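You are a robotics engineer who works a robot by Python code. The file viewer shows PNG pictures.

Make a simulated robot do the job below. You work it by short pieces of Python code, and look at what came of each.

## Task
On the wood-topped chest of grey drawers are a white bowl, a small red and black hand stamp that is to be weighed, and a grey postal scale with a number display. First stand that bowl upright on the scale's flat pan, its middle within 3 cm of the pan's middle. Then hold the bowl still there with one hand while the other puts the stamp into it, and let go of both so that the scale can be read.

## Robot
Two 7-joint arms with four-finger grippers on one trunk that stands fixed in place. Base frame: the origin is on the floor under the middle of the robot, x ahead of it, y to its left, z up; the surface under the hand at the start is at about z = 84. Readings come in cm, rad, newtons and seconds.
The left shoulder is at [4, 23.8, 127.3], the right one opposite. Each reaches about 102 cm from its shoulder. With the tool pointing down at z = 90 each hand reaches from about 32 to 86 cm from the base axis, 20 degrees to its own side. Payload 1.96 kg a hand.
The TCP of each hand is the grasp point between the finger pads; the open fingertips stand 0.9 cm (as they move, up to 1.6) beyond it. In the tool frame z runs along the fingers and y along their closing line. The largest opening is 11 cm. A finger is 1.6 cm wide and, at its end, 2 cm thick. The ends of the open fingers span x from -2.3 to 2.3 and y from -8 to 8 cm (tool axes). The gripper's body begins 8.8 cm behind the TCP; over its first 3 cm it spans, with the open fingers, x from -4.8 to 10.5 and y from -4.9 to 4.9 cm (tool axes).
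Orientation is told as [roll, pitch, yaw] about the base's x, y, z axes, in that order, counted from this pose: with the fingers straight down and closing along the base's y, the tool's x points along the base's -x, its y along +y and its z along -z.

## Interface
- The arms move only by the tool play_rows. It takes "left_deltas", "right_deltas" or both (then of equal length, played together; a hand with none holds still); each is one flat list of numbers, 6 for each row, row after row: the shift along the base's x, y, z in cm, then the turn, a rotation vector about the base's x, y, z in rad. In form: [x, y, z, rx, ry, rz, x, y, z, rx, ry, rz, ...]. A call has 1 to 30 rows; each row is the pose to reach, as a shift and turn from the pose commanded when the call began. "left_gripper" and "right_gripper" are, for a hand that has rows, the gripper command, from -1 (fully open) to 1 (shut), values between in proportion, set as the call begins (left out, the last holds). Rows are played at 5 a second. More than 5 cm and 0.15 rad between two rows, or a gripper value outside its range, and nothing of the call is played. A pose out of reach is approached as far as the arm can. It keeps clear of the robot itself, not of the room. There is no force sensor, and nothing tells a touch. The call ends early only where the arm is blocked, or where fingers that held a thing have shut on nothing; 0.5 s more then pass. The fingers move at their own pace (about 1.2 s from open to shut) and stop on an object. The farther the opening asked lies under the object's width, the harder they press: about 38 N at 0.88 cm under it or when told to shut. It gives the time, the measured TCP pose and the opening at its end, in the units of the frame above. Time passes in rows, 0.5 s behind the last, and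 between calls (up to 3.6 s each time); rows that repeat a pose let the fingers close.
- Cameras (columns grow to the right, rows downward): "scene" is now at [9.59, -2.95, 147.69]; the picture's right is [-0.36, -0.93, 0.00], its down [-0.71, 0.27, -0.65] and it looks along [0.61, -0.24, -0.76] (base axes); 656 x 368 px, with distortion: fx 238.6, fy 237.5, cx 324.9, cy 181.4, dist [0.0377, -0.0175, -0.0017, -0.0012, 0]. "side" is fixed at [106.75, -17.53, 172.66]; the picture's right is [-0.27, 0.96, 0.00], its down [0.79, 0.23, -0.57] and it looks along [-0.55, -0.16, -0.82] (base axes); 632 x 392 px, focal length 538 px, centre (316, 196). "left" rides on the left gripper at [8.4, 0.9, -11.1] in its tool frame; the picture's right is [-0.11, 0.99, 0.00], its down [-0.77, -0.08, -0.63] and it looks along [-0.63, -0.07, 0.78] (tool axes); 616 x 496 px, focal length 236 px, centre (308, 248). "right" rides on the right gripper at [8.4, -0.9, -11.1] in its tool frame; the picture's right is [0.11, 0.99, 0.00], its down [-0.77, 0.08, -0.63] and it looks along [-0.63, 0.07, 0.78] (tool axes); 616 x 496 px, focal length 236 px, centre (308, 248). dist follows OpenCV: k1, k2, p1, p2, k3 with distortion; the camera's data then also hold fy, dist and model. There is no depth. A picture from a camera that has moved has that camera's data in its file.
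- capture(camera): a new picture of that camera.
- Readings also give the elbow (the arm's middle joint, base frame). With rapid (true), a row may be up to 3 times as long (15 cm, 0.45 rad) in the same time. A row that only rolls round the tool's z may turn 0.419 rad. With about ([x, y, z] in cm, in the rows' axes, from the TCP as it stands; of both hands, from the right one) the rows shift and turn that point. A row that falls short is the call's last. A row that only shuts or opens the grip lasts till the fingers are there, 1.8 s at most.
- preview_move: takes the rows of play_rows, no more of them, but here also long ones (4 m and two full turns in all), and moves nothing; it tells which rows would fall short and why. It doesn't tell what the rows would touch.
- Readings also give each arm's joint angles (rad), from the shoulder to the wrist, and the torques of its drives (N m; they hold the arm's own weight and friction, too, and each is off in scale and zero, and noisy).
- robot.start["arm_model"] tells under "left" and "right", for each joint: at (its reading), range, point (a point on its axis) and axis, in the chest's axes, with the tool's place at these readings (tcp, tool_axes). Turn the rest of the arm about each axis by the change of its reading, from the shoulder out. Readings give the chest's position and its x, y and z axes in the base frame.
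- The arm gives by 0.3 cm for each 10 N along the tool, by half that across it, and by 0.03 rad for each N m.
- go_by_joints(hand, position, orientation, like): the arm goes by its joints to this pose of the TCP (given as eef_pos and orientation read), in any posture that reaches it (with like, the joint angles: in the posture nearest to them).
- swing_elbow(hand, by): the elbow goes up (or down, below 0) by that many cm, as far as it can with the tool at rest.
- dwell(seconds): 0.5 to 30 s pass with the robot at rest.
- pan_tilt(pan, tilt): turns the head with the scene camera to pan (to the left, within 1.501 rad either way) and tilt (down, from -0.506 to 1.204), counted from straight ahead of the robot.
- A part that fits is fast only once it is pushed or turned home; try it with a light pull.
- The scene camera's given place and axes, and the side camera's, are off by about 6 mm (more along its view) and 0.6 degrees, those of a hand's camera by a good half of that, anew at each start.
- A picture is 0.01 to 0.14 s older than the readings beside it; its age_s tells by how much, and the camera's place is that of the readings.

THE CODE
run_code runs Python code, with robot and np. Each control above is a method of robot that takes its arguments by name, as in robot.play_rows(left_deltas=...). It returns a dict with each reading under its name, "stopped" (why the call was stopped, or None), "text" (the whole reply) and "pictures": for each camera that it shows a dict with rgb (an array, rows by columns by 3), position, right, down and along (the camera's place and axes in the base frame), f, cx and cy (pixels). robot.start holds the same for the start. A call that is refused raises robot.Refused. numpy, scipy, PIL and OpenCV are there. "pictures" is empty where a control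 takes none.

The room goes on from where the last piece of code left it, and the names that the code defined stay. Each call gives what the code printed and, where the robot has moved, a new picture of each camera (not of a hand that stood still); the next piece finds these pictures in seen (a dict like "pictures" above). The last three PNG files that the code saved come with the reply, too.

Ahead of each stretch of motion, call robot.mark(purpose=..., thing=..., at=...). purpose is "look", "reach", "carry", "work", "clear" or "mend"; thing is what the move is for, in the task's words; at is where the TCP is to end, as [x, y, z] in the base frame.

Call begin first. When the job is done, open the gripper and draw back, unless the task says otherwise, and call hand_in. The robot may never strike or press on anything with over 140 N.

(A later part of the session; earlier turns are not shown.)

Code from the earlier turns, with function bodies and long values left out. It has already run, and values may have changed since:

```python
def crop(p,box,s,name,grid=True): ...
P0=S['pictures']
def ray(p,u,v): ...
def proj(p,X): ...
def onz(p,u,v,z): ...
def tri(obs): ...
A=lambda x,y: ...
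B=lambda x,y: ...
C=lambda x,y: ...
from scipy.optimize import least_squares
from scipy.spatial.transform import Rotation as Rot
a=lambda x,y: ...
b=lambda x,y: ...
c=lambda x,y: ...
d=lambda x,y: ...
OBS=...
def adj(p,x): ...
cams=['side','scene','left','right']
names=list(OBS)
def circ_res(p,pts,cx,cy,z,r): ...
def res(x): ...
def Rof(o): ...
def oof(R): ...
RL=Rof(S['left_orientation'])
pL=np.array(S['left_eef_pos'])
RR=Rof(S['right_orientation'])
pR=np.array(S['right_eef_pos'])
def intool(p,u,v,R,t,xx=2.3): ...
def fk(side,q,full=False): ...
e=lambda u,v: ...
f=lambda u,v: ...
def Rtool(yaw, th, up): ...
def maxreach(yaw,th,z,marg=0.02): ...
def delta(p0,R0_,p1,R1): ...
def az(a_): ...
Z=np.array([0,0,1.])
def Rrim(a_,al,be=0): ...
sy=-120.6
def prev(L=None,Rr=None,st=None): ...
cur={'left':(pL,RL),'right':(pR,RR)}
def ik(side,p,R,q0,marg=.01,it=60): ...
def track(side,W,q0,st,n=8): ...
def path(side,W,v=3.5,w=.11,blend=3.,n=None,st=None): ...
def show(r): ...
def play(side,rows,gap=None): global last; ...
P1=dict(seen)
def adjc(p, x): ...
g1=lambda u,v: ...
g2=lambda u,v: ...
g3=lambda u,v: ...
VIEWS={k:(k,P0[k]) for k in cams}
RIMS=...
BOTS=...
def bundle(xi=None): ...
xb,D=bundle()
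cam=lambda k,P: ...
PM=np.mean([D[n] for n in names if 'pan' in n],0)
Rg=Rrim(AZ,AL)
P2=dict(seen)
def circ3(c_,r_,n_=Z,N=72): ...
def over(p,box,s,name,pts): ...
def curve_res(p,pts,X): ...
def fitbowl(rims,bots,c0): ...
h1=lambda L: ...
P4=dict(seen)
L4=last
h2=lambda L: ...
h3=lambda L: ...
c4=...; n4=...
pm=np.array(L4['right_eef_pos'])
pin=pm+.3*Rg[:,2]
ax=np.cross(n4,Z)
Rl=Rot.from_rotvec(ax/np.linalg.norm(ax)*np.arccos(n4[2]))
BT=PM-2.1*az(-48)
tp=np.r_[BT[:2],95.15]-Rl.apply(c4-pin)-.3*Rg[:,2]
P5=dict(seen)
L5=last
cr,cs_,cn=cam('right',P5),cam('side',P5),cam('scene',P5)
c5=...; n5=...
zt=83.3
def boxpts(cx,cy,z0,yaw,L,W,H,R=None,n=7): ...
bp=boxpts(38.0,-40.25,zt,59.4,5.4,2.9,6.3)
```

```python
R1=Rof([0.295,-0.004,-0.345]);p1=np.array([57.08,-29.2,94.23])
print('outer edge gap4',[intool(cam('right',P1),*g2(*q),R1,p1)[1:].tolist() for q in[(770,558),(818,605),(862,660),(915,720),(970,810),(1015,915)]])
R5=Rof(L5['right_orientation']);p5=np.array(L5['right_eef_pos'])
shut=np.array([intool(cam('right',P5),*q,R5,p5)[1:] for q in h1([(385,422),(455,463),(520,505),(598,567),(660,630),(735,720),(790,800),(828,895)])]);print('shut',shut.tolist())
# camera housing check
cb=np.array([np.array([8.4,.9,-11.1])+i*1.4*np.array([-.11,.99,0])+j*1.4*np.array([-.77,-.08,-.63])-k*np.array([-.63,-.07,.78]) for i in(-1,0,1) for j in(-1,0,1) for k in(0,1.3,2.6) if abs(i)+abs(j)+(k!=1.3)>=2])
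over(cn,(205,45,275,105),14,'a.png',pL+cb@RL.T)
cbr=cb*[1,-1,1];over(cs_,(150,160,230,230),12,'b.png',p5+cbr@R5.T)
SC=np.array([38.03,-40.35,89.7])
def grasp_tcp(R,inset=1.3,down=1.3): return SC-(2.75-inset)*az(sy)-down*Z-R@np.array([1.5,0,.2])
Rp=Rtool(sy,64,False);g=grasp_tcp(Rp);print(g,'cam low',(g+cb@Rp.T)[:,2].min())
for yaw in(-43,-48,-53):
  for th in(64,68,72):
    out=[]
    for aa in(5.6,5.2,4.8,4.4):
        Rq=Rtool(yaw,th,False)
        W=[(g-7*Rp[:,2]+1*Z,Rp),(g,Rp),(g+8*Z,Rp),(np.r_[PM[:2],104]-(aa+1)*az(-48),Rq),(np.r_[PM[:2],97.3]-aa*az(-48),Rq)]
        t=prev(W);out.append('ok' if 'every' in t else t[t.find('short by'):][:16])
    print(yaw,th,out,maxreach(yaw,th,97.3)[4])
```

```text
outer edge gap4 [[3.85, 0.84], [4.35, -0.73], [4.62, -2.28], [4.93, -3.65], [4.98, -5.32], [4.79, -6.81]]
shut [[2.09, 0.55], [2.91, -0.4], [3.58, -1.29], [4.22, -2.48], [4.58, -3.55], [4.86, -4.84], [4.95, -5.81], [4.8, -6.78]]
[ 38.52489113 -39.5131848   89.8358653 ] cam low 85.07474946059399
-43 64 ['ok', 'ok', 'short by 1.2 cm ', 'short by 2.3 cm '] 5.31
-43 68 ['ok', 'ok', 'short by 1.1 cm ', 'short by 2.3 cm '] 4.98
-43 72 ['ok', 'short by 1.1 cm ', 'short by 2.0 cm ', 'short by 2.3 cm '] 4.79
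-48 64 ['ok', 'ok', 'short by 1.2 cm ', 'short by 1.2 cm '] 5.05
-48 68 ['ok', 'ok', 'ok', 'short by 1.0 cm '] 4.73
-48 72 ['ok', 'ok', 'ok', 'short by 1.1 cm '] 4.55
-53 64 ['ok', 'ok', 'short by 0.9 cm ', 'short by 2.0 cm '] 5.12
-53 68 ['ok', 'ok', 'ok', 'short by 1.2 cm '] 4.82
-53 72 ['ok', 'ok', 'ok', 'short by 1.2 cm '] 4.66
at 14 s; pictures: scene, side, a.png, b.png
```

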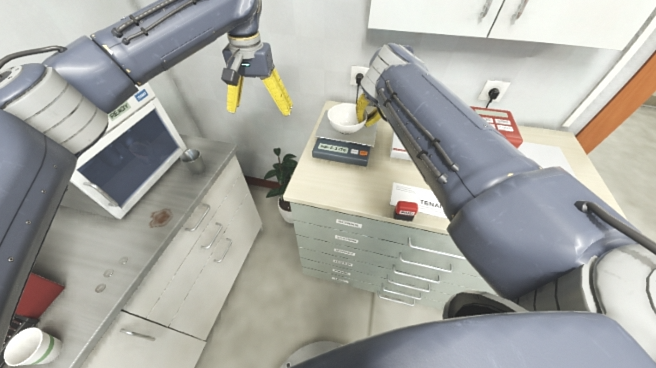

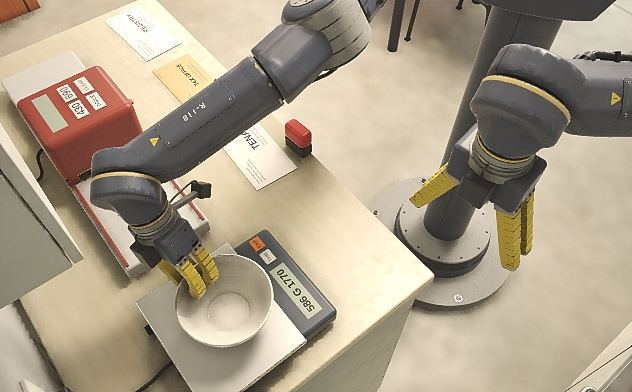

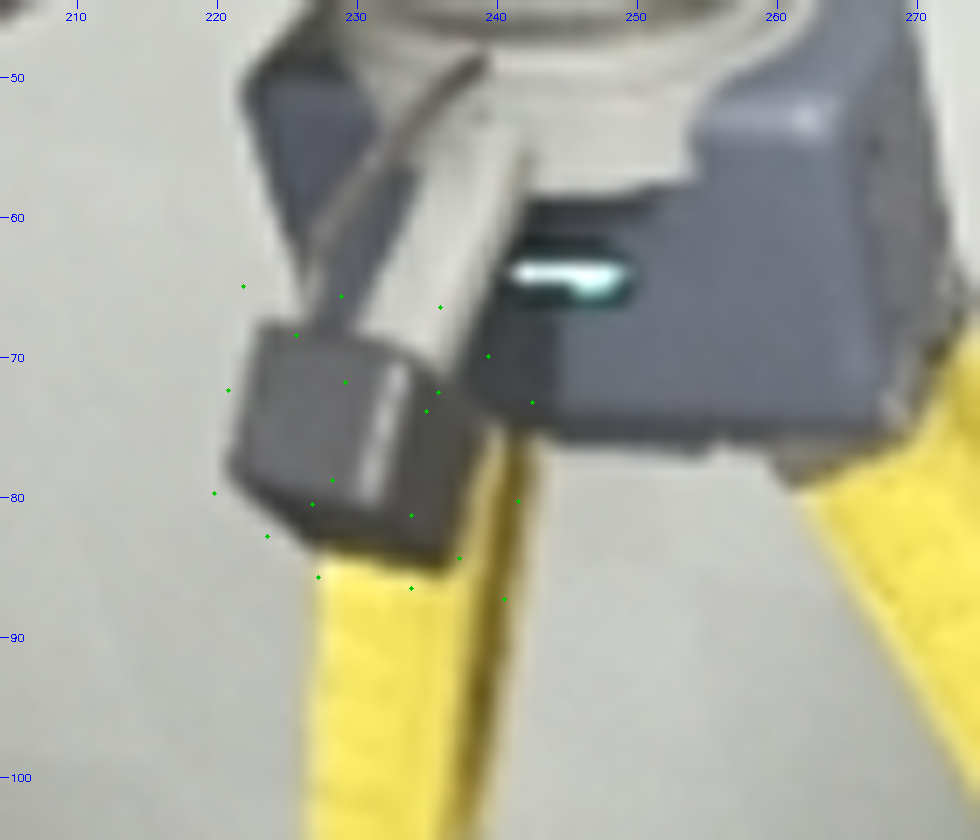

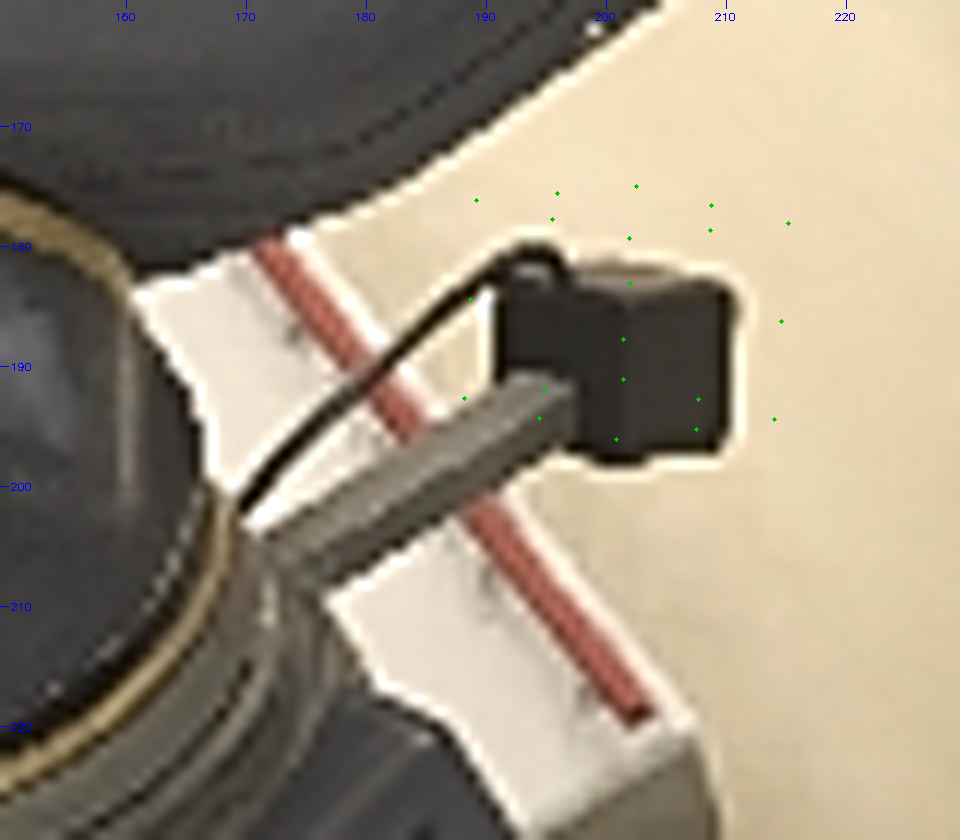

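```python
Rp=Rtool(sy,66,False);g=grasp_tcp(Rp)
rows=path('left',[(g-11*Rp[:,2]+2*Z,Rp),(g-4.5*Rp[:,2],Rp)],v=3.5,w=.115,blend=2.5)
ext=np.r_[rows,[delta(*cur['left'],g,Rp),delta(*cur['left'],g+8*Z,Rp),delta(*cur['left'],np.r_[PM[:2],103]-6*az(-48),Rtool(-48,68,False)),delta(*cur['left'],np.r_[PM[:2],97.3]-5*az(-48),Rtool(-48,68,False))]]
t=robot.preview_move(left_deltas=ext.ravel().tolist())['text'];print(len(rows),t)
print(np.round([(pL+w[:3]+cb@(Rot.from_rotvec(w[3:]).as_matrix()@RL).T)[:,2].min() for w in rows],1))
assert 'every row' in t
robot.mark(purpose='reach',thing='hand stamp',at=np.round(g,1).tolist())
r=play('left',rows,gap=5.5)
```

```text
22 every row is in reach
[122.9 122.2 120.9 119.1 117.3 115.3 113.4 111.4 109.3 107.3 105.3 103.3
 101.3  99.3  97.3  95.3  93.4  91.4  89.3  87.8  86.8  86.4]
stopped None
time_s 19.0
left_eef_pos [40.56, -35.95, 91.79]
left_orientation [0.006, -1.151, -2.109]
left_finger_gap 5.65
left_joint angles [0.684, -0.25, -0.953, 1.227, 1.874, -1.48, -0.705]
left_elbow [32.24, 10.23, 95.65]
right_eef_pos [76.19, -45.44, 93.14]
right_orientation [0.354, -0.001, -0.349]
right_finger_gap 0.88
right_joint angles [1.55, 0.134, 2.103, 0.686, 0.991, 1.655, 2.152]
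right_joint torques [35.27, -1.51, -4.12, -6.07, 0.06, 0.56, -0.23]
right_elbow [47.31, -32.5, 124.75]
cmd [ 40.64 -35.93  91.68] [ 0.    -1.152 -2.105]
at 19 s; pictures: scene, left, side
```

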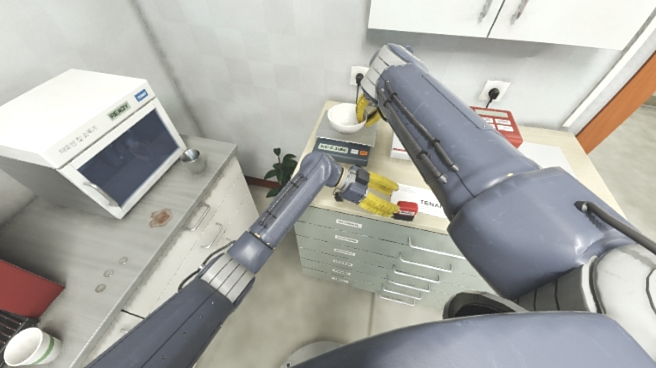

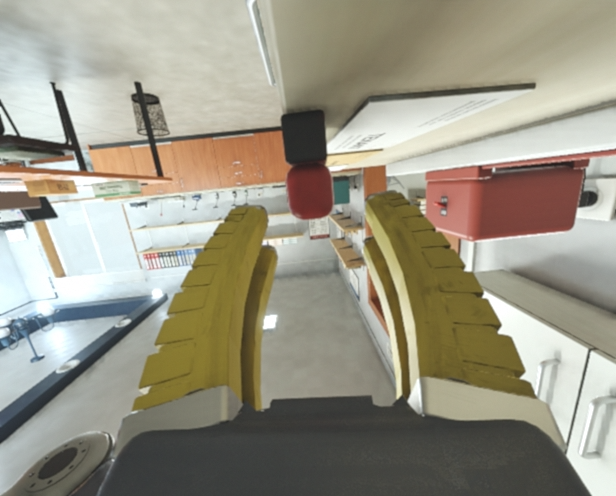

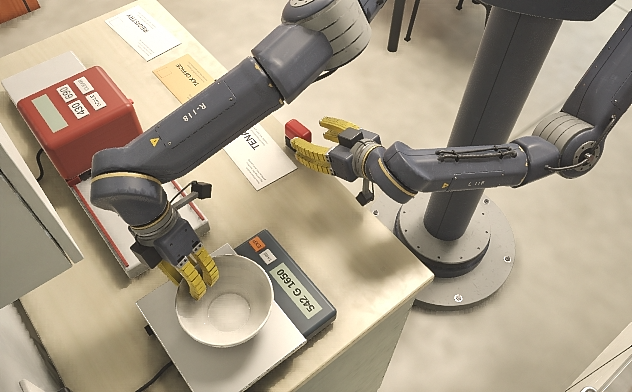

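```python
P6=dict(seen);L6=last
cl=cam('left',P6);R6=Rof(L6['left_orientation']);p6=np.array(L6['left_eef_pos'])
bp=boxpts(38.03,-40.35,83.3,59.4,5.5,2.9,6.4)
tips=np.array([[xx,yy,0] for xx in(2.3,.7,-.7,-2.3) for yy in(-2.82,2.82)])
over(cl,(220,90,410,280),6,'a.png',np.r_[bp,p6+tips@R6.T])
over(cam('side',P6),(270,100,390,210),9,'b.png',np.r_[bp,p6+tips@R6.T])
print(cl['position'],P6['left']['position'])
def onplane(p,u,v,X,n):
    o,dd=ray(p,u,v);return o+dd*((X-o)@n)/(dd@n)
for p in(cl,P6['left']):
    print([np.round([(X-SC)@az(sy+90),X[2]],2).tolist() for X in[onplane(p,*uv,SC-2.6*az(sy),az(sy)) for uv in[(281,114),(324,110),(287,200),(332,196),(311,220)]]])
```

```text
[ 47.90073127 -25.03007893  88.29373751] [ 48.36 -24.82  88.54]
[[-1.17, 84.03], [1.4, 84.1], [-1.43, 89.07], [1.5, 89.1], [0.0, 90.52]]
[[-0.93, 84.16], [1.7, 84.24], [-1.21, 89.33], [1.8, 89.37], [0.26, 90.82]]
at 19 s; pictures: a.png, b.png
```

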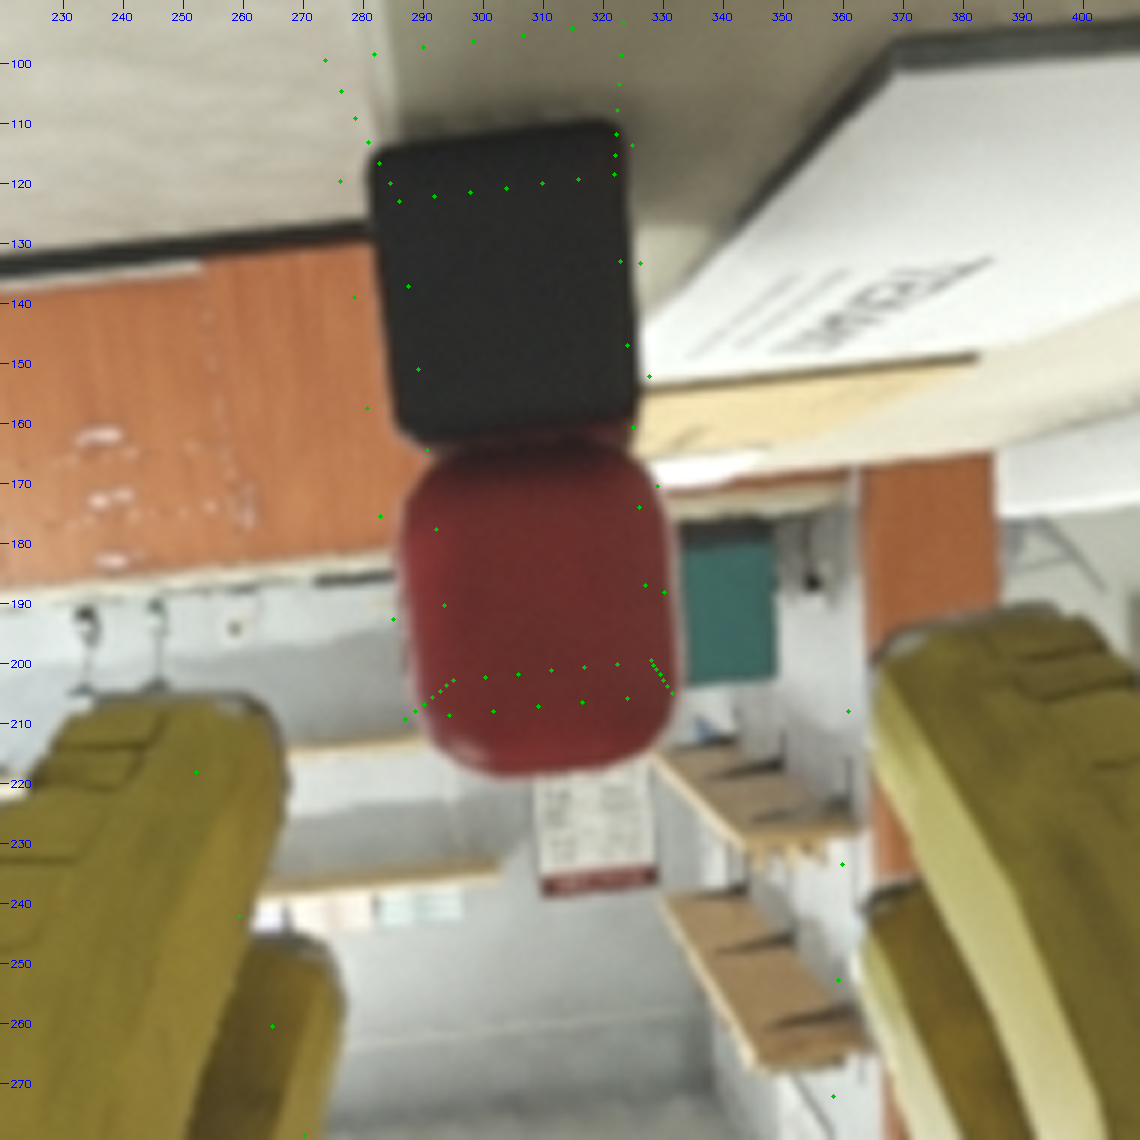

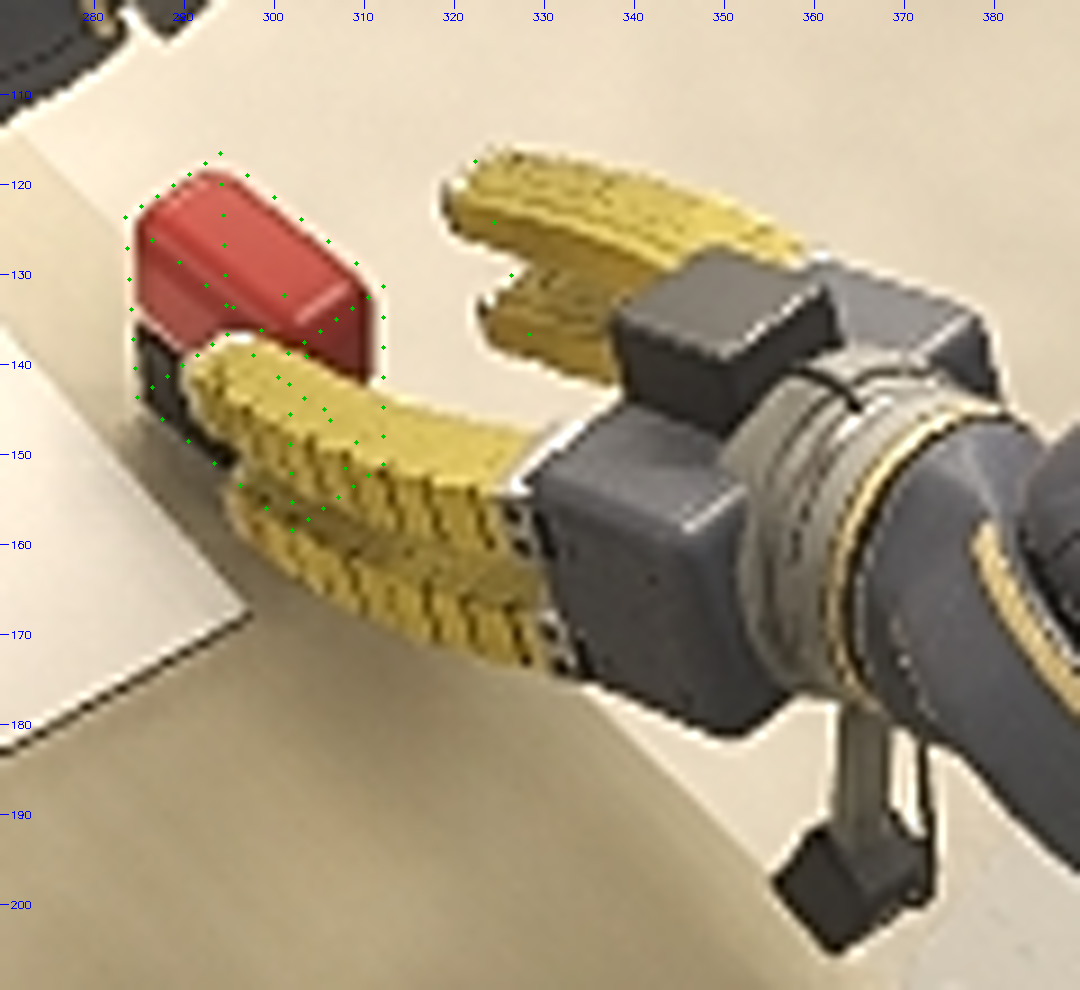

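```python
crop(P0['left'],(100,180,560,450),3,'a.png')
crop(P0['right'],(80,170,540,440),3,'b.png')
TC={}
for k,(p_,R_) in{'left':(pL,RL),'right':(pR,RR)}.items():
    p=P0[k];TC[k]=(R_.T@(np.array(p['position'])-p_),R_.T@np.stack([p['right'],p['down'],p['along']],1));print(np.round(TC[k][0],2))
def toolpose(k,p):
    M=np.stack([p['right'],p['down'],p['along']],1);R_=Rot.from_matrix(M@TC[k][1].T).as_matrix();return np.array(p['position'])-R_@TC[k][0],R_
print(toolpose('left',P6['left'])[0],p6,oof(toolpose('left',P6['left'])[1]))
```

```text
[  8.28   0.92 -11.09]
[  8.26  -0.91 -11.26]
[ 40.66040547 -35.94870414  91.57721717] [ 40.56 -35.95  91.79] [ 0.0120438  -1.15096902 -2.11805698]
at 19 s; pictures: a.png, b.png
```

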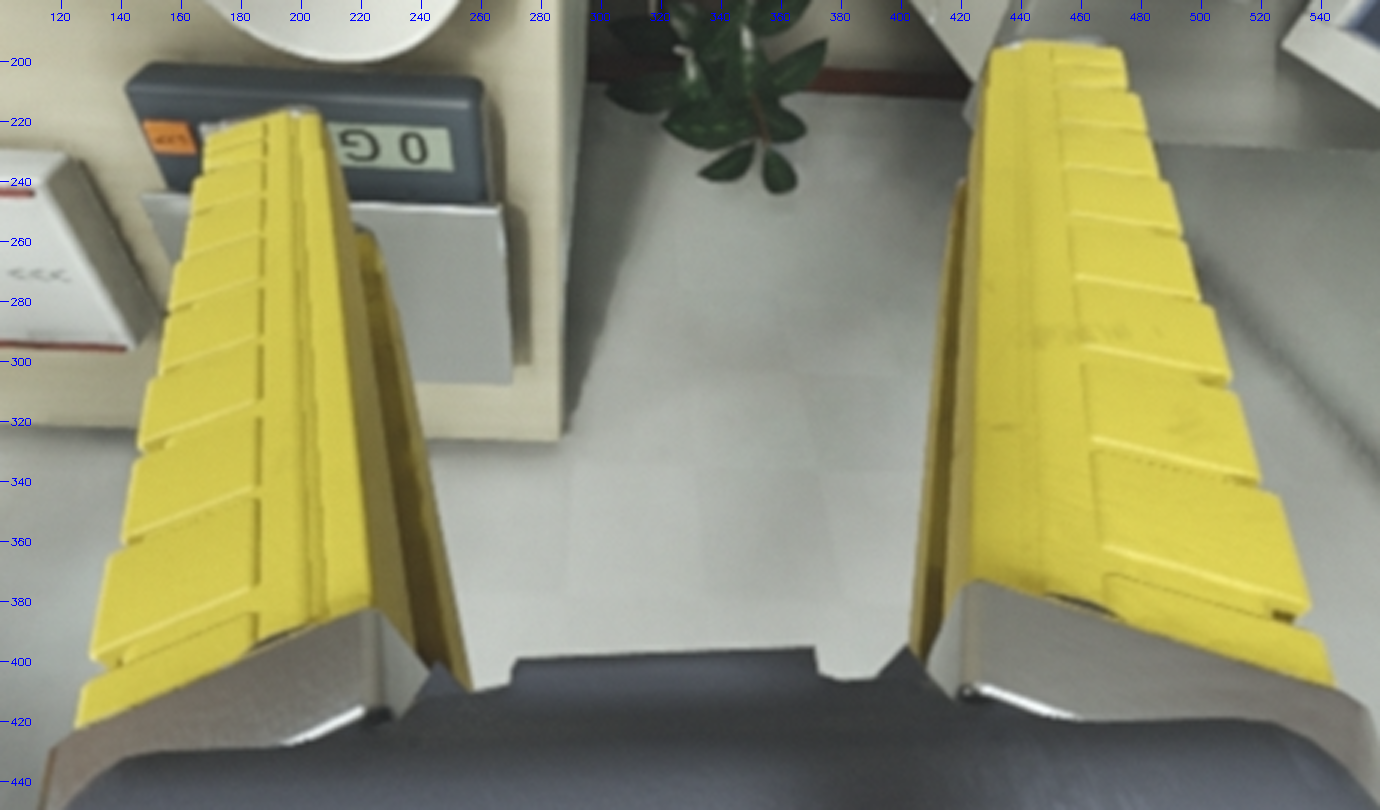

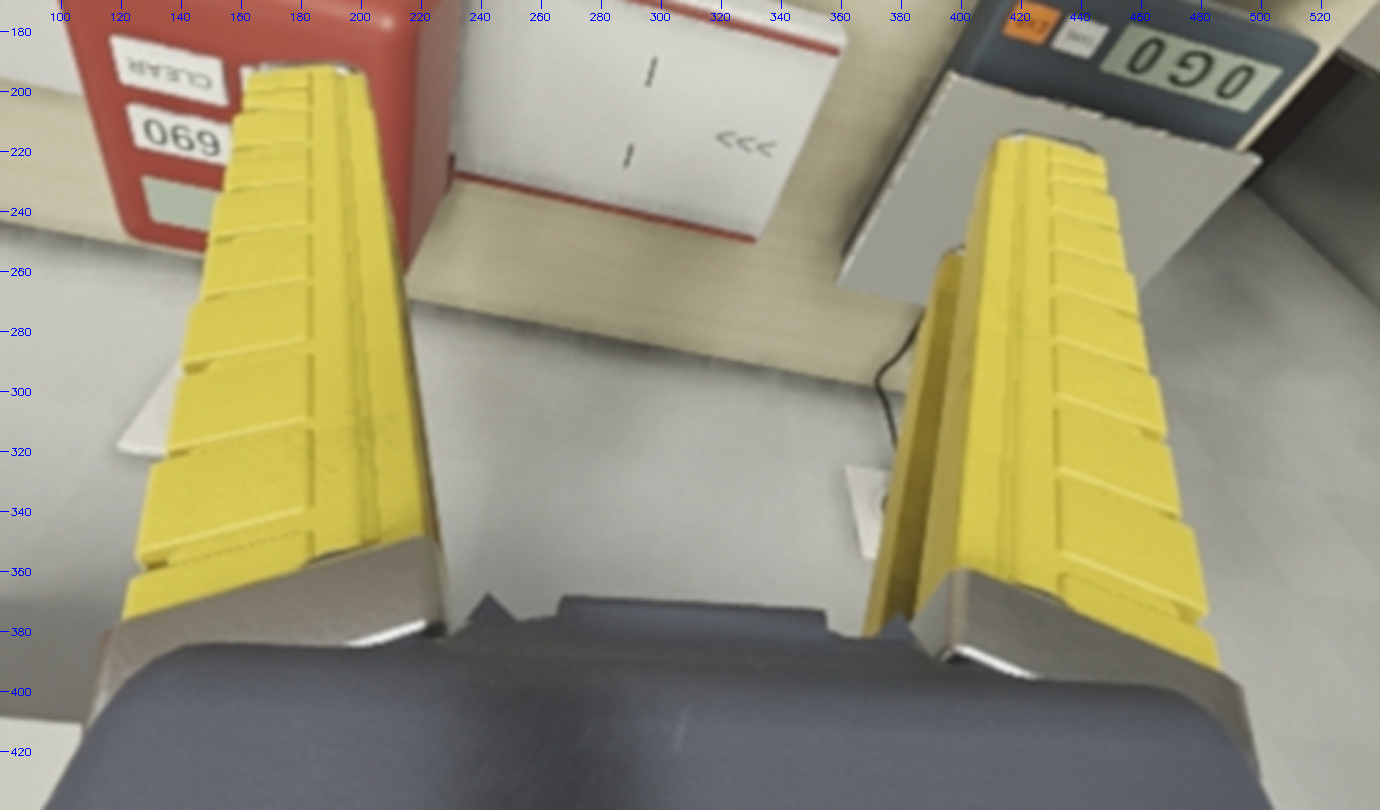

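```python
la=lambda u,v:(100+u/3,180+v/3);ra=lambda u,v:(80+u/3,170+v/3)
HF=[((204,136),(1121,49),(245,73),(1104,156),[2.3,7.8,0]),((91,658),(1310,608),(135,560),(1207,613),[2.3,4.8,-8]),((121,541),(1258,481),(166,452),(1180,513),[2.3,5,-7]),((137,448),(1230,381),(182,369),(1166,435),[2.3,5.5,-6]),
((75,727),(1335,686),(122,619),(1221,670),[2.3,4.6,-8.6]),((255,585),(1104,545),(307,510),(1060,552),[2.3,3.5,-8]),((374,607),(974,579),(428,536),(960,568),[2.4,2.3,-8.2]),((517,660),(815,647),(563,596),(825,610),[2.8,1,-8.8]),((435,661),(908,644),(488,593),(904,614),[2.5,1.7,-8.8])]
def camtool(k):
    s=1 if k=='left' else -1
    al=np.array([-.627,-.068*s,.776]);al/=np.linalg.norm(al);ri=np.array([-.108*s,.994,0]);ri-=al*(ri@al);ri/=np.linalg.norm(ri)
    return dict(position=np.array([8.37,.91*s,-11.12]),right=ri,down=np.cross(al,ri),along=al,f=236.,cx=308.,cy=248.)
VIEWS['right4']=('right',P4['right']);VIEWS['right2']=('right',P2['right']);VIEWS['left6']=('left',P6['left'])
k4=lambda u,v:(150+u/3,v/3)
OBS['panFR']['right4']=k4(226,52);OBS['dispFR']['right4']=k4(656,127);OBS['dispFL']['right4']=k4(935,312);OBS['dispNL']['right4']=k4(1008,190)
OBS['env2']['right2']=(69,244);OBS['env1']['right2']=(45.5,49)
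k2=lambda L:[(220+u/3.5,80+v/3.5) for u,v in L]
RIMS[1]['right2']=k2([(870,112),(980,130),(1045,210),(1052,320),(1000,470),(900,600),(800,690),(440,820),(330,770),(303,650),(335,520),(430,375),(560,255),(720,152)])
BOTS[1]['right2']=k2([(580,271),(635,305),(651,360),(625,435),(392,495)])
def bundle2():
    nb=len(RIMS);hv=[k for k in VIEWS if VIEWS[k][0] in('left','right')];o=28+2*nb;o2=o+3*len(names);o3=o2+3*len(HF)
    def res(x):
        cs={k:adjc(p,x[6*cams.index(cn_):6*cams.index(cn_)+6]+(x[o3+6*hv.index(k):o3+6*hv.index(k)+6] if k in hv else 0)) for k,(cn_,p) in VIEWS.items()};r=[]
        r+=list((x[o3:].reshape(-1,6)/[.08,.08,.08,.004,.004,.004]).ravel())
        for i,k in enumerate(cams):
            s=1 if i<2 else .55
            r+=list(x[6*i:6*i+3]/(np.array([.5,.5,.8])*s))+list(x[6*i+3:6*i+6]/(.008*s))
        X=x[o:o2].reshape(-1,3)
        for n,Xi in zip(names,X):
            for k,uv in OBS[n].items(): r+=list((proj(cs[k],Xi)[0]-uv)/.7)
        for j in range(nb):
            for k in RIMS[j]: r+=list(circ_res(cs[k],RIMS[j][k],*x[28+2*j:30+2*j],x[24],x[25])/.9)
            for k in BOTS[j]: r+=list(circ_res(cs[k],BOTS[j][k],*x[28+2*j:30+2*j],x[26],x[27])/.9)
        Dd=dict(zip(names,X))
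        for n in('panFR','panBL','panBR'): r.append((Dd[n][2]-Dd['panFL'][2])/.1)
        for n in('tcornerB','env1','env2'): r.append((Dd[n][2]-Dd['tcorner'][2]-(.3 if 'env' in n else 0))/.15)
        H=x[o2:o3].reshape(-1,3);tl=adjc(camtool('left'),x[12:18]);tr=adjc(camtool('right'),x[18:24])
        for i,(h,Hh) in enumerate(zip(HF,H)):
            pp=np.array([Hh*[1,-1,1],Hh])
            r+=list((proj(tl,pp)-[la(*h[0]),la(*h[1])]).ravel()/1.)+list((proj(tr,pp)-[ra(*h[2]),ra(*h[3])]).ravel()/1.)
            if i<6:r.append((Hh[0]-2.28)/.08)
        r+=[(H[0,1]-7.95)/.1,(H[7,2]+8.8)/.4]
        return np.array(r)
    x0=np.r_[xb[:o],np.array([D[n] for n in names]).ravel(),np.array([h[4] for h in HF],float).ravel(),np.zeros(6*len(hv))]
    s=least_squares(res,x0);x=s.x
    print('rms',np.sqrt(np.mean(s.fun**2)),np.abs(s.fun).max());print(np.round(x[:24].reshape(4,6),3));print(np.round(x[24:o],2));print(np.round(x[o2:o3].reshape(-1,3),2))
    return x,dict(zip(names,x[o:o2].reshape(-1,3)))
xb2,D2=bundle2()
CC={k:xb2[6*i:6*i+6] for i,k in enumerate(cams)}
PM2=np.mean([D2[n] for n in names if 'pan' in n],0);print(PM2,D2['tcorner'],D2['env1'])
cl=cam('left',P6);zt=D2['tcorner'][2]
for uv in [e(218,552),e(455,752),e(590,662)]:print('side',np.round(onz(cam('side',P6),*uv,zt),2))
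for uv in [f(228,542),f(513,582)]:print('scene',np.round(onz(cam('scene',P6),*uv,zt),2))
print([np.round([(X-SC)@az(sy+90),X[2]],2).tolist() for X in[onplane(cl,*uv,SC-2.5*az(sy),az(sy)) for uv in[(281,114),(324,109.5),(288,195),(333,191),(311,218.5)]]])
```

```text
rms 0.49393553447852145 2.082729389294524
[[ 0.093  0.223 -0.486 -0.009  0.005 -0.004]
 [ 0.119  0.161 -0.009 -0.006  0.007  0.002]
 [-0.563 -0.187  0.139  0.002 -0.001 -0.001]
 [ 0.106  0.086 -0.6    0.004 -0.    -0.001]]
[ 90.55   7.35  84.76   3.44  59.48 -21.28  55.91 -25.44]
[[ 2.27  7.93 -0.19]
 [ 2.26  4.86 -8.67]
 [ 2.3   5.14 -7.67]
 [ 2.3   5.53 -6.67]
 [ 2.28  4.66 -9.17]
 [ 2.25  3.64 -8.13]
 [ 2.31  2.49 -8.37]
 [ 2.11  1.2  -8.75]
 [ 2.23  1.87 -8.79]]
[ 79.87116751 -40.85402118  88.54211001] [59.18930626 -7.87556321 83.62046259] [ 42.98249275 -38.89312719  83.93307535]
side [ 37.41 -43.39  83.62]
side [ 40.13 -38.78  83.62]
side [ 37.89 -37.31  83.62]
scene [ 38.   -37.52  83.62]
scene [ 35.24 -42.12  83.62]
[[-1.5, 83.94], [1.13, 84.0], [-1.67, 88.79], [1.31, 88.83], [-0.3, 90.49]]
at 19 s; pictures: none, as the robot has not moved
```

```python
def camat(k,p_,R_,rgb=None):
    t=adjc(camtool(k),CC[k]);q=dict(t);q['position']=p_+R_@t['position']
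    for kk in('right','down','along'):q[kk]=R_@t[kk]
    q['rgb']=rgb;return q
cl=camat('left',*cur['left'],P6['left']['rgb'])
SC=np.array([37.68,-40.42,90.5])
m_=np.array([[(X-SC)@az(sy+90),X[2]] for X in[onplane(cl,*uv,SC-k_*az(sy),az(sy)) for uv,k_ in[((281,114),2.5),((324,109.5),2.5),((288,195),1.9),((333,191),1.9),((311,218.5),2.0)]]]);print(np.round(m_,2))
SC=SC+az(sy+90)*m_[:4,0].mean();SC[2]=m_[4,1];print(SC)
g=grasp_tcp(Rp,1.4,1.45);print(g)
robot.mark(purpose='reach',thing='hand stamp',at=np.round(g,1).tolist())
r=play('left',path('left',[(g,Rp)],n=6))
```

```text
[[-1.37 83.92]
 [ 1.31 83.97]
 [-1.6  88.88]
 [ 1.55 88.91]
 [-0.15 90.66]]
[ 37.65467895 -40.40502518  90.65744408]
[ 38.12432267 -39.61090103  90.6591096 ]
stopped None
time_s 21.3
left_eef_pos [38.13, -39.58, 90.64]
left_orientation [0.006, -1.151, -2.107]
left_finger_gap 5.65
left_joint angles [0.838, -0.237, -1.279, 1.171, 2.018, -1.126, -0.833]
left_elbow [36.07, 10.53, 99.71]
right_eef_pos [76.19, -45.44, 93.13]
right_orientation [0.354, -0.001, -0.349]
right_finger_gap 0.88
right_joint angles [1.55, 0.134, 2.103, 0.686, 0.991, 1.655, 2.152]
right_joint torques [35.52, -1.26, -3.47, -5.36, 0.16, 0.52, -0.08]
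right_elbow [47.31, -32.5, 124.75]
cmd [ 38.12 -39.61  90.66] [ 0.    -1.152 -2.105]
at 21 s; pictures: scene, left, side
```

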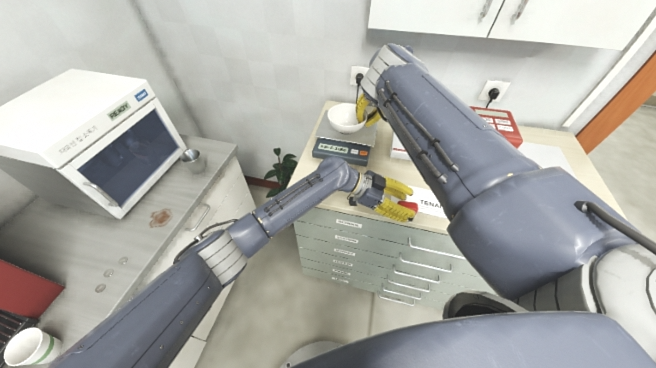

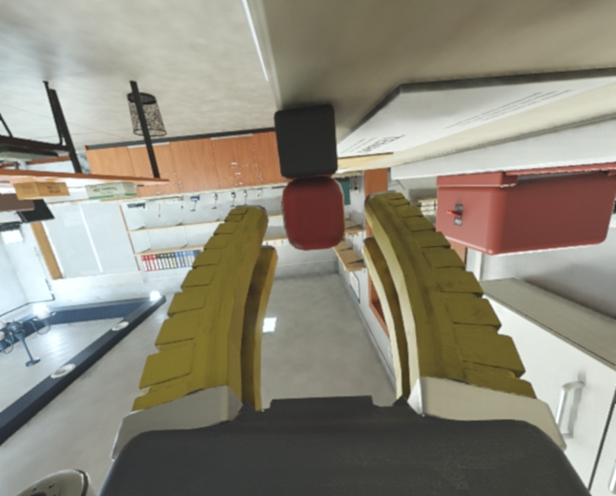

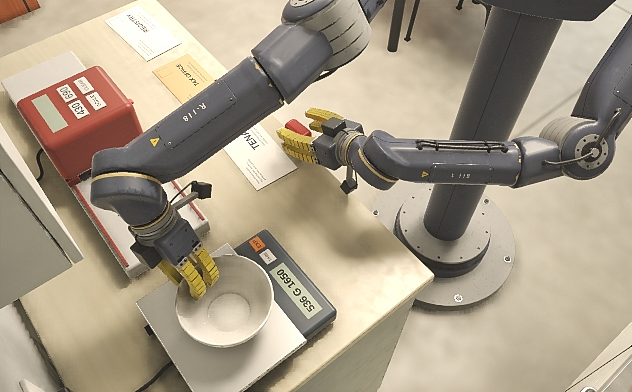

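```python
P7=dict(seen);L7=last
cl7=camat('left',*cur['left'],P7['left']['rgb'])
bp=boxpts(SC[0],SC[1],83.95,59.4,5.5,2.9,6.7)
tips=np.array([[xx,yy,0.2] for xx in(2.3,.7) for yy in(-2.82,-1.5,1.5,2.82)])
over(cl7,(220,90,410,280),6,'a.png',np.r_[bp,g+tips@Rp.T])
over(cam('side',P7),(260,95,370,205),9,'b.png',np.r_[g+tips@Rp.T])
```

```text
at 21 s; pictures: a.png, b.png
```

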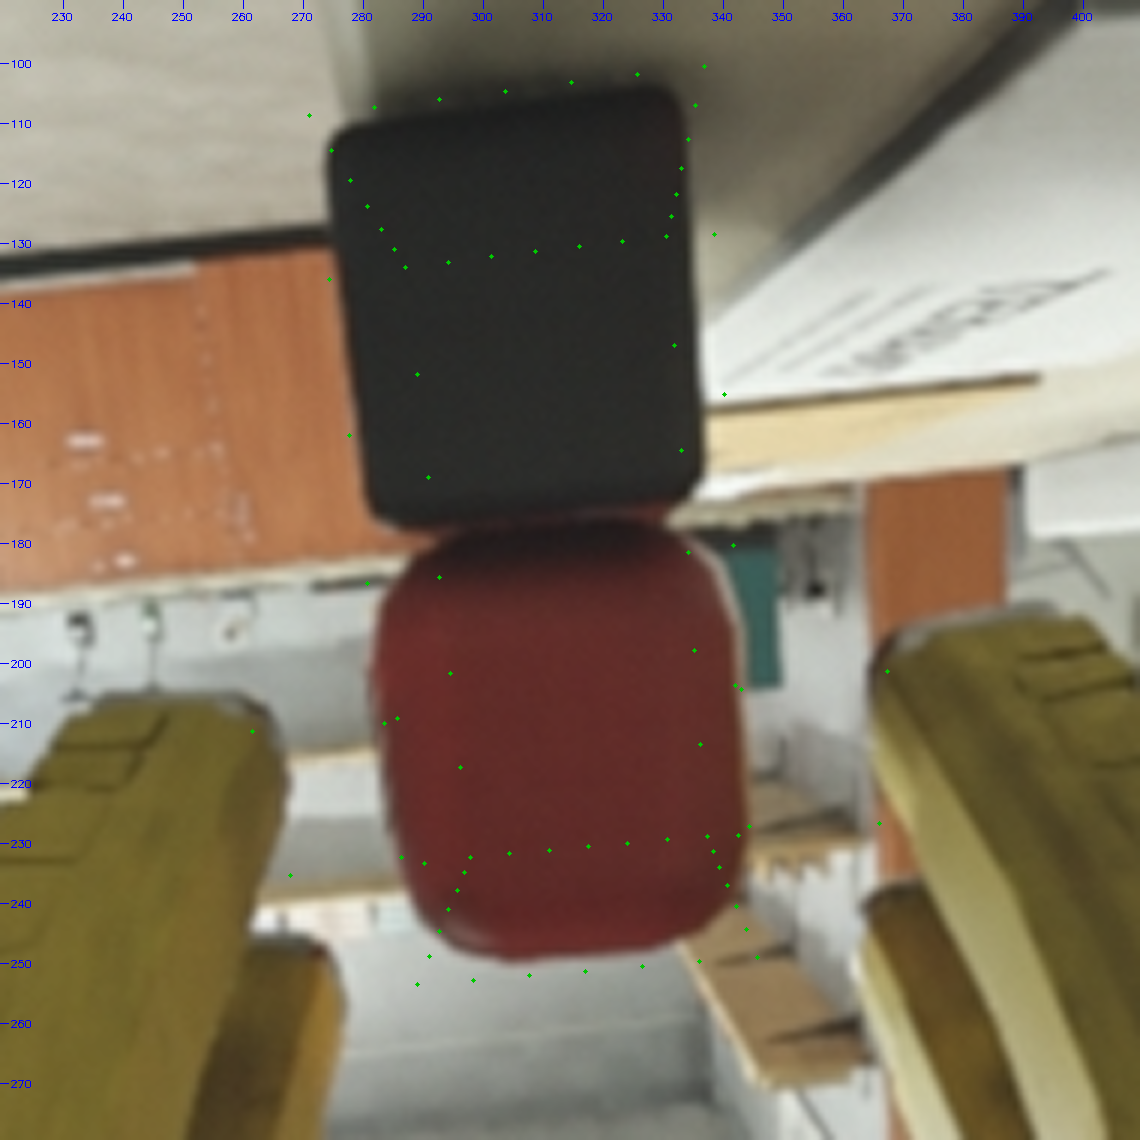

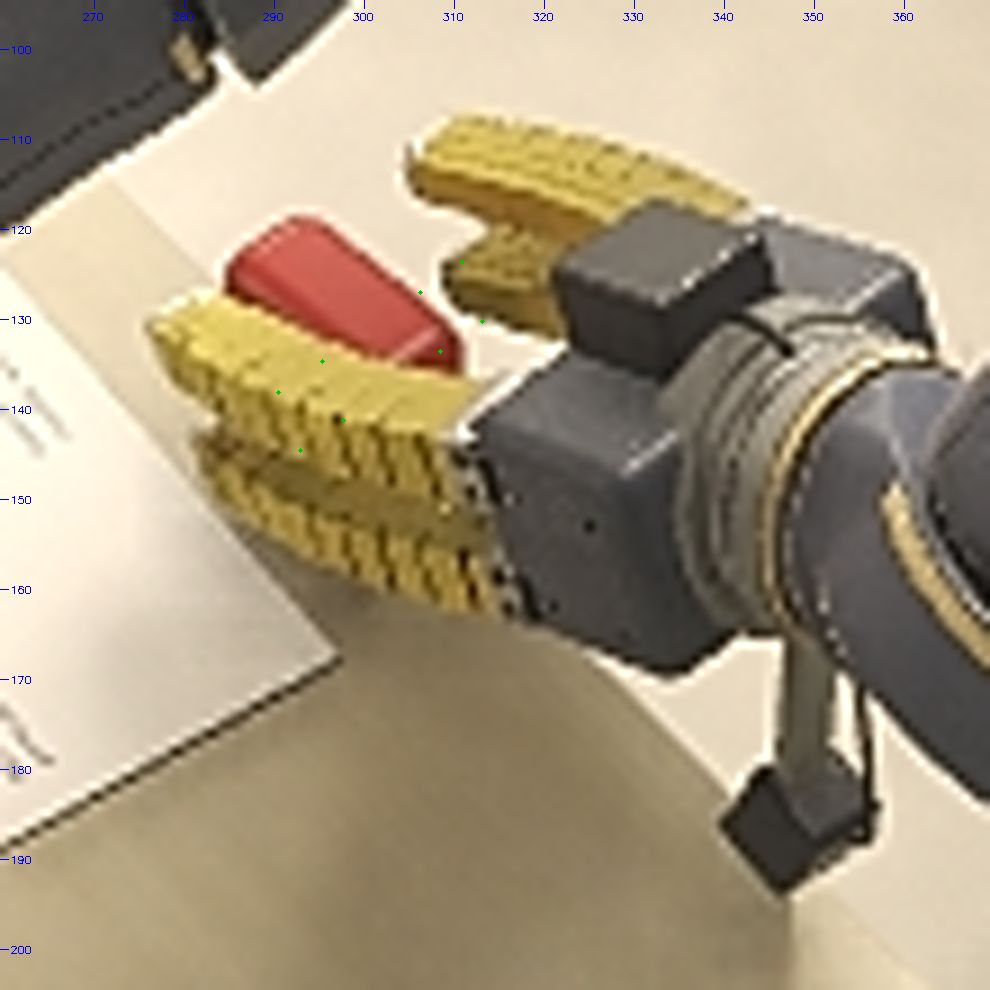

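```python
r=play('left',np.zeros((1,6)),gap=1.9)
```

```text
stopped None
time_s 22.3
left_eef_pos [38.13, -39.6, 90.84]
left_orientation [0.007, -1.15, -2.108]
left_finger_gap 2.94
left_joint angles [0.838, -0.236, -1.279, 1.173, 2.018, -1.126, -0.831]
left_elbow [36.02, 10.32, 99.68]
right_eef_pos [76.19, -45.44, 93.13]
right_orientation [0.354, -0.001, -0.349]
right_finger_gap 0.88
right_joint angles [1.55, 0.134, 2.103, 0.686, 0.991, 1.655, 2.152]
right_joint torques [35.12, -1.3, -4.42, -5.65, 0.06, 0.5, -0.16]
right_elbow [47.31, -32.5, 124.75]
cmd [ 38.12 -39.61  90.66] [ 0.    -1.152 -2.105]
at 22 s; pictures: scene, left, side
```

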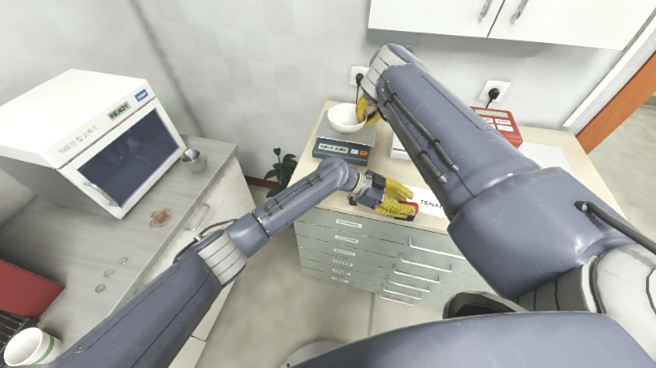

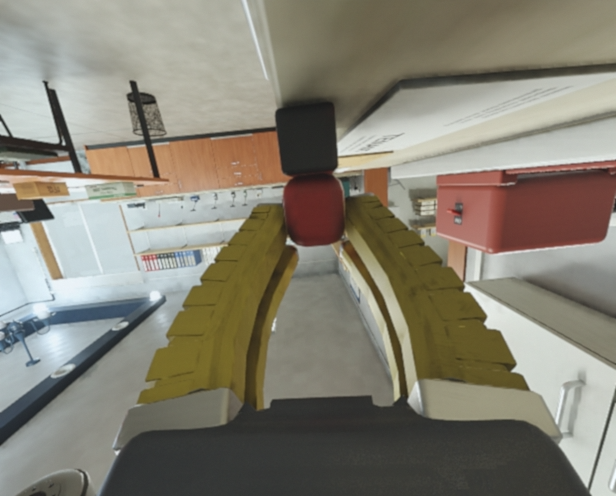

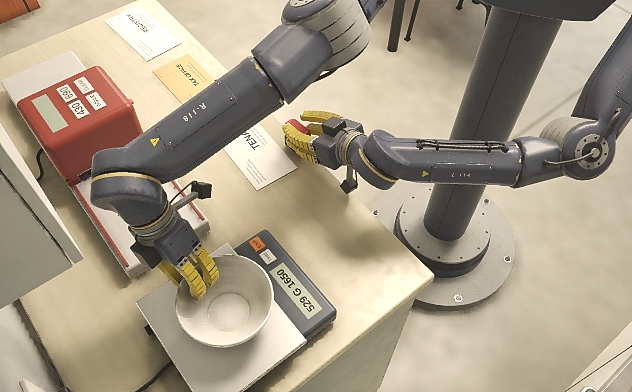

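```python
P8=dict(seen);L8=last
cr,cs_,cn=camat('right',p5,R5),cam('side',P5),cam('scene',P5)
c5,n5=fitbowl([(cr,h1([(910,104),(1010,128),(1066,195),(1075,290),(1045,400),(990,510),(900,630),(790,725),(330,895),(260,855),(222,760),(240,640),(305,510),(400,380),(560,245),(750,137)])),
 (cs_,h2([(520,116),(660,148),(770,222),(840,325),(863,450),(830,600),(750,720),(620,810),(460,843),(310,818),(185,740),(105,610),(88,480)])),
 (cn,h3([(470,255),(360,272),(280,320),(252,385),(295,458),(390,500),(500,508),(600,485),(675,405)]))],
 [(cr,h1([(565,270),(598,302),(609,350),(590,425),(545,492)])),(cs_,h2([(520,418),(620,452),(672,520),(680,575),(345,560),(400,468)]))],np.r_[79,-39,95])
print(c5-PM2,np.linalg.norm((c5-PM2)[:2]))
from scipy.spatial import cKDTree
def hand(gap):
    zz=np.array([1.2,.5,-.5,-1.5,-2.5,-3.6,-5.3,-7,-8.8])
    y4=np.array([3.55,4.0,4.3,4.5,4.7,4.95,5.0,4.9,4.9]);y0=np.array([1.4,2.15,2.95,3.7,4.2,4.6,4.9,4.9,4.9])
    yo=y0+(y4-y0)*(gap-.88)/(4.1-.88);out=[]
    for z_ in np.arange(-8.8,1.21,.25):
        y_=np.interp(-z_,-zz,yo)
        for xx in np.linspace(-2.3,2.3,9):
            for dy in(0,1,2):out+=[(xx,max(y_-dy,gap/2),z_),(xx,-max(y_-dy,gap/2),z_)]
    for z_ in np.arange(-15,-8.7,1):
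        for xx in np.linspace(-3.2,3.2,7):
            for y_ in np.linspace(-4.9,4.9,11):out.append((xx,y_,z_))
    return np.array(out)
Rh=p5+np.r_[hand(.88),cbr]@R5.T;TR=cKDTree(Rh)
rim=circ3(c5,7.36,n5,360);TRim=cKDTree(rim)
p8=np.array(L8['left_eef_pos'])
stp=(boxpts(SC[0],SC[1],83.95,59.4,5.3,2.7,6.7)-p8)@Rp
inr=lambda dz:np.interp(dz,[-5.8,-5.5,-4.5,-4,-3.5,-2.5,-1.5,0],[3.45,4.1,5.25,5.65,6.0,6.42,6.77,7.15])
def clear(p,R,gap):
    H=p+np.r_[hand(gap),cb]@R.T;s=p+stp@R.T;dz=s[:,2]-c5[2];rad=np.linalg.norm((s-c5)[:,:2],axis=1);m=dz<0
    return np.round([TR.query(H)[0].min(),TRim.query(H)[0].min()-.22,TR.query(s)[0].min(),TRim.query(s)[0].min()-.22,(inr(dz)-rad)[m].min() if m.any() else 9,dz.min()+5.8],2)
print('hand-hand, hand-rim, stamp-hand, stamp-rim, stamp-wall, over floor')
for yaw in(-48,-43):
  for th in(66,69):
    for lat in(0,.5):
      for z_ in(97.4,97.8):
        p=np.r_[c5[:2],z_]-2.9*az(-48)+lat*az(42);R=Rtool(yaw,th,False)
        W=[(g+9*Z,Rp),(np.r_[p[:2],105.5]-7*az(-48),R),(np.r_[p[:2],105],R),(p,R)]
        print(yaw,th,lat,z_,np.round(p,2),clear(p,R,3.8),prev(W)[:60])
```

```text
rim c [ 78.53 -39.52  95.69] n [0.009 0.021 1.   ] rms 0.39
[-1.33661573  1.33152265  7.15011378] 1.8866621759453333
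hand-hand, hand-rim, stamp-hand, stamp-rim, stamp-wall, over floor
-48 66 0 97.4 [ 76.59 -37.37  97.4 ] [ 0.94  0.19  1.84  2.37 -0.34  0.62] every row is in reach
-48 66 0 97.8 [ 76.59 -37.37  97.8 ] [1.   0.53 1.84 2.34 0.12 1.02] every row is in reach
-48 66 0.5 97.4 [ 76.97 -37.03  97.4 ] [ 1.35  0.2   2.28  2.22 -0.51  0.62] every row is in reach
-48 66 0.5 97.8 [ 76.97 -37.03  97.8 ] [ 1.41  0.56  2.28  2.17 -0.05  1.02] every row is in reach
-48 69 0 97.4 [ 76.59 -37.37  97.4 ] [ 1.    0.06  1.84  2.42 -0.09  0.54] every row is in reach
-48 69 0 97.8 [ 76.59 -37.37  97.8 ] [1.08 0.43 1.84 2.47 0.37 0.94] every row is in reach
-48 69 0.5 97.4 [ 76.97 -37.03  97.4 ] [ 1.41  0.13  2.28  2.27 -0.26  0.54] every row is in reach
-48 69 0.5 97.8 [ 76.97 -37.03  97.8 ] [1.49 0.49 2.27 2.3  0.2  0.94] every row is in reach
-43 66 0 97.4 [ 76.59 -37.37  97.4 ] [ 0.89  0.23  2.07  2.32 -0.41  0.62] left hand would fall short: row 4 (row 4: the arm would meet
-43 66 0 97.8 [ 76.59 -37.37  97.8 ] [0.96 0.59 2.07 2.27 0.05 1.02] left hand would fall short: row 4 (row 4: the arm would meet
-43 66 0.5 97.4 [ 76.97 -37.03  97.4 ] [ 1.29  0.14  2.51  2.17 -0.56  0.62] left hand would fall short: row 4 (row 4: the arm would meet
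-43 66 0.5 97.8 [ 76.97 -37.03  97.8 ] [ 1.36  0.5   2.51  2.13 -0.1   1.02] every row is in reach
-43 69 0 97.4 [ 76.59 -37.37  97.4 ] [ 0.95  0.12  2.07  2.37 -0.16  0.54] left hand would fall short: row 4 (row 4: the arm would meet
-43 69 0 97.8 [ 76.59 -37.37  97.8 ] [1.02 0.48 2.07 2.4  0.3  0.94] left hand would fall short: row 4 (row 4: the arm would meet
-43 69 0.5 97.4 [ 76.97 -37.03  97.4 ] [ 1.35  0.06  2.51  2.22 -0.32  0.54] left hand would fall short: row 4 (row 4: the arm would meet
-43 69 0.5 97.8 [ 76.97 -37.03  97.8 ] [1.42 0.43 2.5  2.25 0.14 0.94] left hand would fall short: row 4 (row 4: the arm would meet
at 22 s; pictures: scene, side
```

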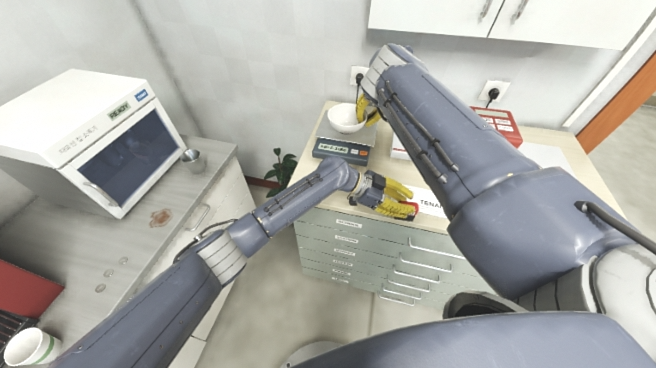

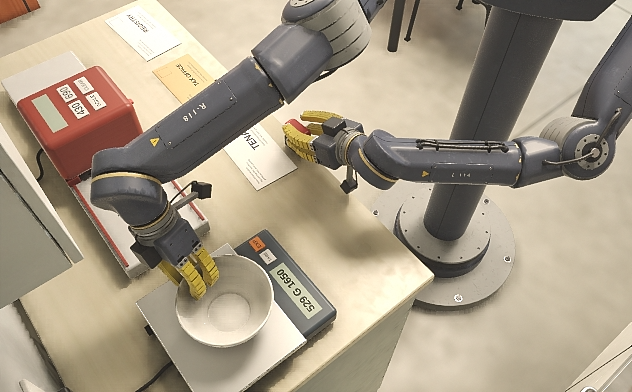

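```python
Rq=Rtool(-48,68.5,False);pf=np.r_[c5[:2],97.7]-2.9*az(-48)+.3*az(42)
hov=np.r_[pf[:2],104.6]
rows=path('left',[(g+7*Z,Rp),(np.r_[pf[:2],106.2]-11*az(-40),Rtool(-54,68,False)),(np.r_[pf[:2],106]-1.5*az(-48),Rq),(hov,Rq)],v=2.9,w=.1,blend=1.8)
p0,R_=cur['left']
for w in rows[-10:]:print(np.round(p0+w[:3],1),clear(p0+w[:3],Rot.from_rotvec(w[3:]).as_matrix()@R_,3))
t=robot.preview_move(left_deltas=np.r_[rows,[delta(p0,R_,pf,Rq)]].ravel().tolist())['text'];print(len(rows),t)
cm=np.array([clear(p0+w[:3],Rot.from_rotvec(w[3:]).as_matrix()@R_,3) for w in rows]).min(0);print(cm)
assert 'every row' in t and cm[:4].min()>1.5
robot.mark(purpose='carry',thing='hand stamp',at=np.round(pf,1).tolist())
r=play('left',rows)
```

```text
[ 60.3 -32.6 103.9] [11.47 11.14  9.82  8.71  9.    7.09]
[ 62.8 -31.8 104.6] [11.21 10.22  9.83  6.56  9.    7.79]
[ 65.3 -31.1 105.3] [11.5   9.74 10.26  5.    9.    8.49]
[ 67.8 -30.7 105.9] [12.14  9.44  9.54  4.11  9.    9.08]
[ 70.1 -31.5 106.1] [10.22  8.61  7.52  3.54  9.    9.29]
[ 72.2 -33.2 106.1] [7.91 7.79 5.12 3.4  9.   9.25]
[ 74.4 -34.9 105.9] [5.86 7.47 3.34 3.14 9.   9.09]
[ 75.8 -36.1 105.4] [4.52 7.33 2.63 2.96 9.   8.59]
[ 76.5 -36.9 104.9] [3.79 7.04 2.14 3.1  9.   8.02]
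[ 76.8 -37.2 104.6] [3.42 6.9  1.96 3.22 9.   7.75]
22 every row is in reach
[  3.42   6.9    1.96   2.96 -40.02  -5.6 ]
stopped None
time_s 27.2
left_eef_pos [76.81, -37.14, 104.72]
left_orientation [-0.012, -1.195, -0.822]
left_finger_gap 2.94
left_joint angles [1.108, -0.368, -1.005, 0.773, 0.677, -0.602, 0.393]
left_elbow [40.84, 5.24, 110.85]
right_eef_pos [76.19, -45.44, 93.13]
right_orientation [0.354, -0.001, -0.349]
right_finger_gap 0.88
right_joint angles [1.55, 0.134, 2.103, 0.684, 0.991, 1.655, 2.15]
right_joint torques [35.46, -1.4, -4.6, -5.55, 0.21, 0.35, -0.17]
right_elbow [47.31, -32.5, 124.75]
cmd [ 76.82 -37.17 104.6 ] [-0.    -1.196 -0.838]
at 27 s; pictures: scene, left, side
```

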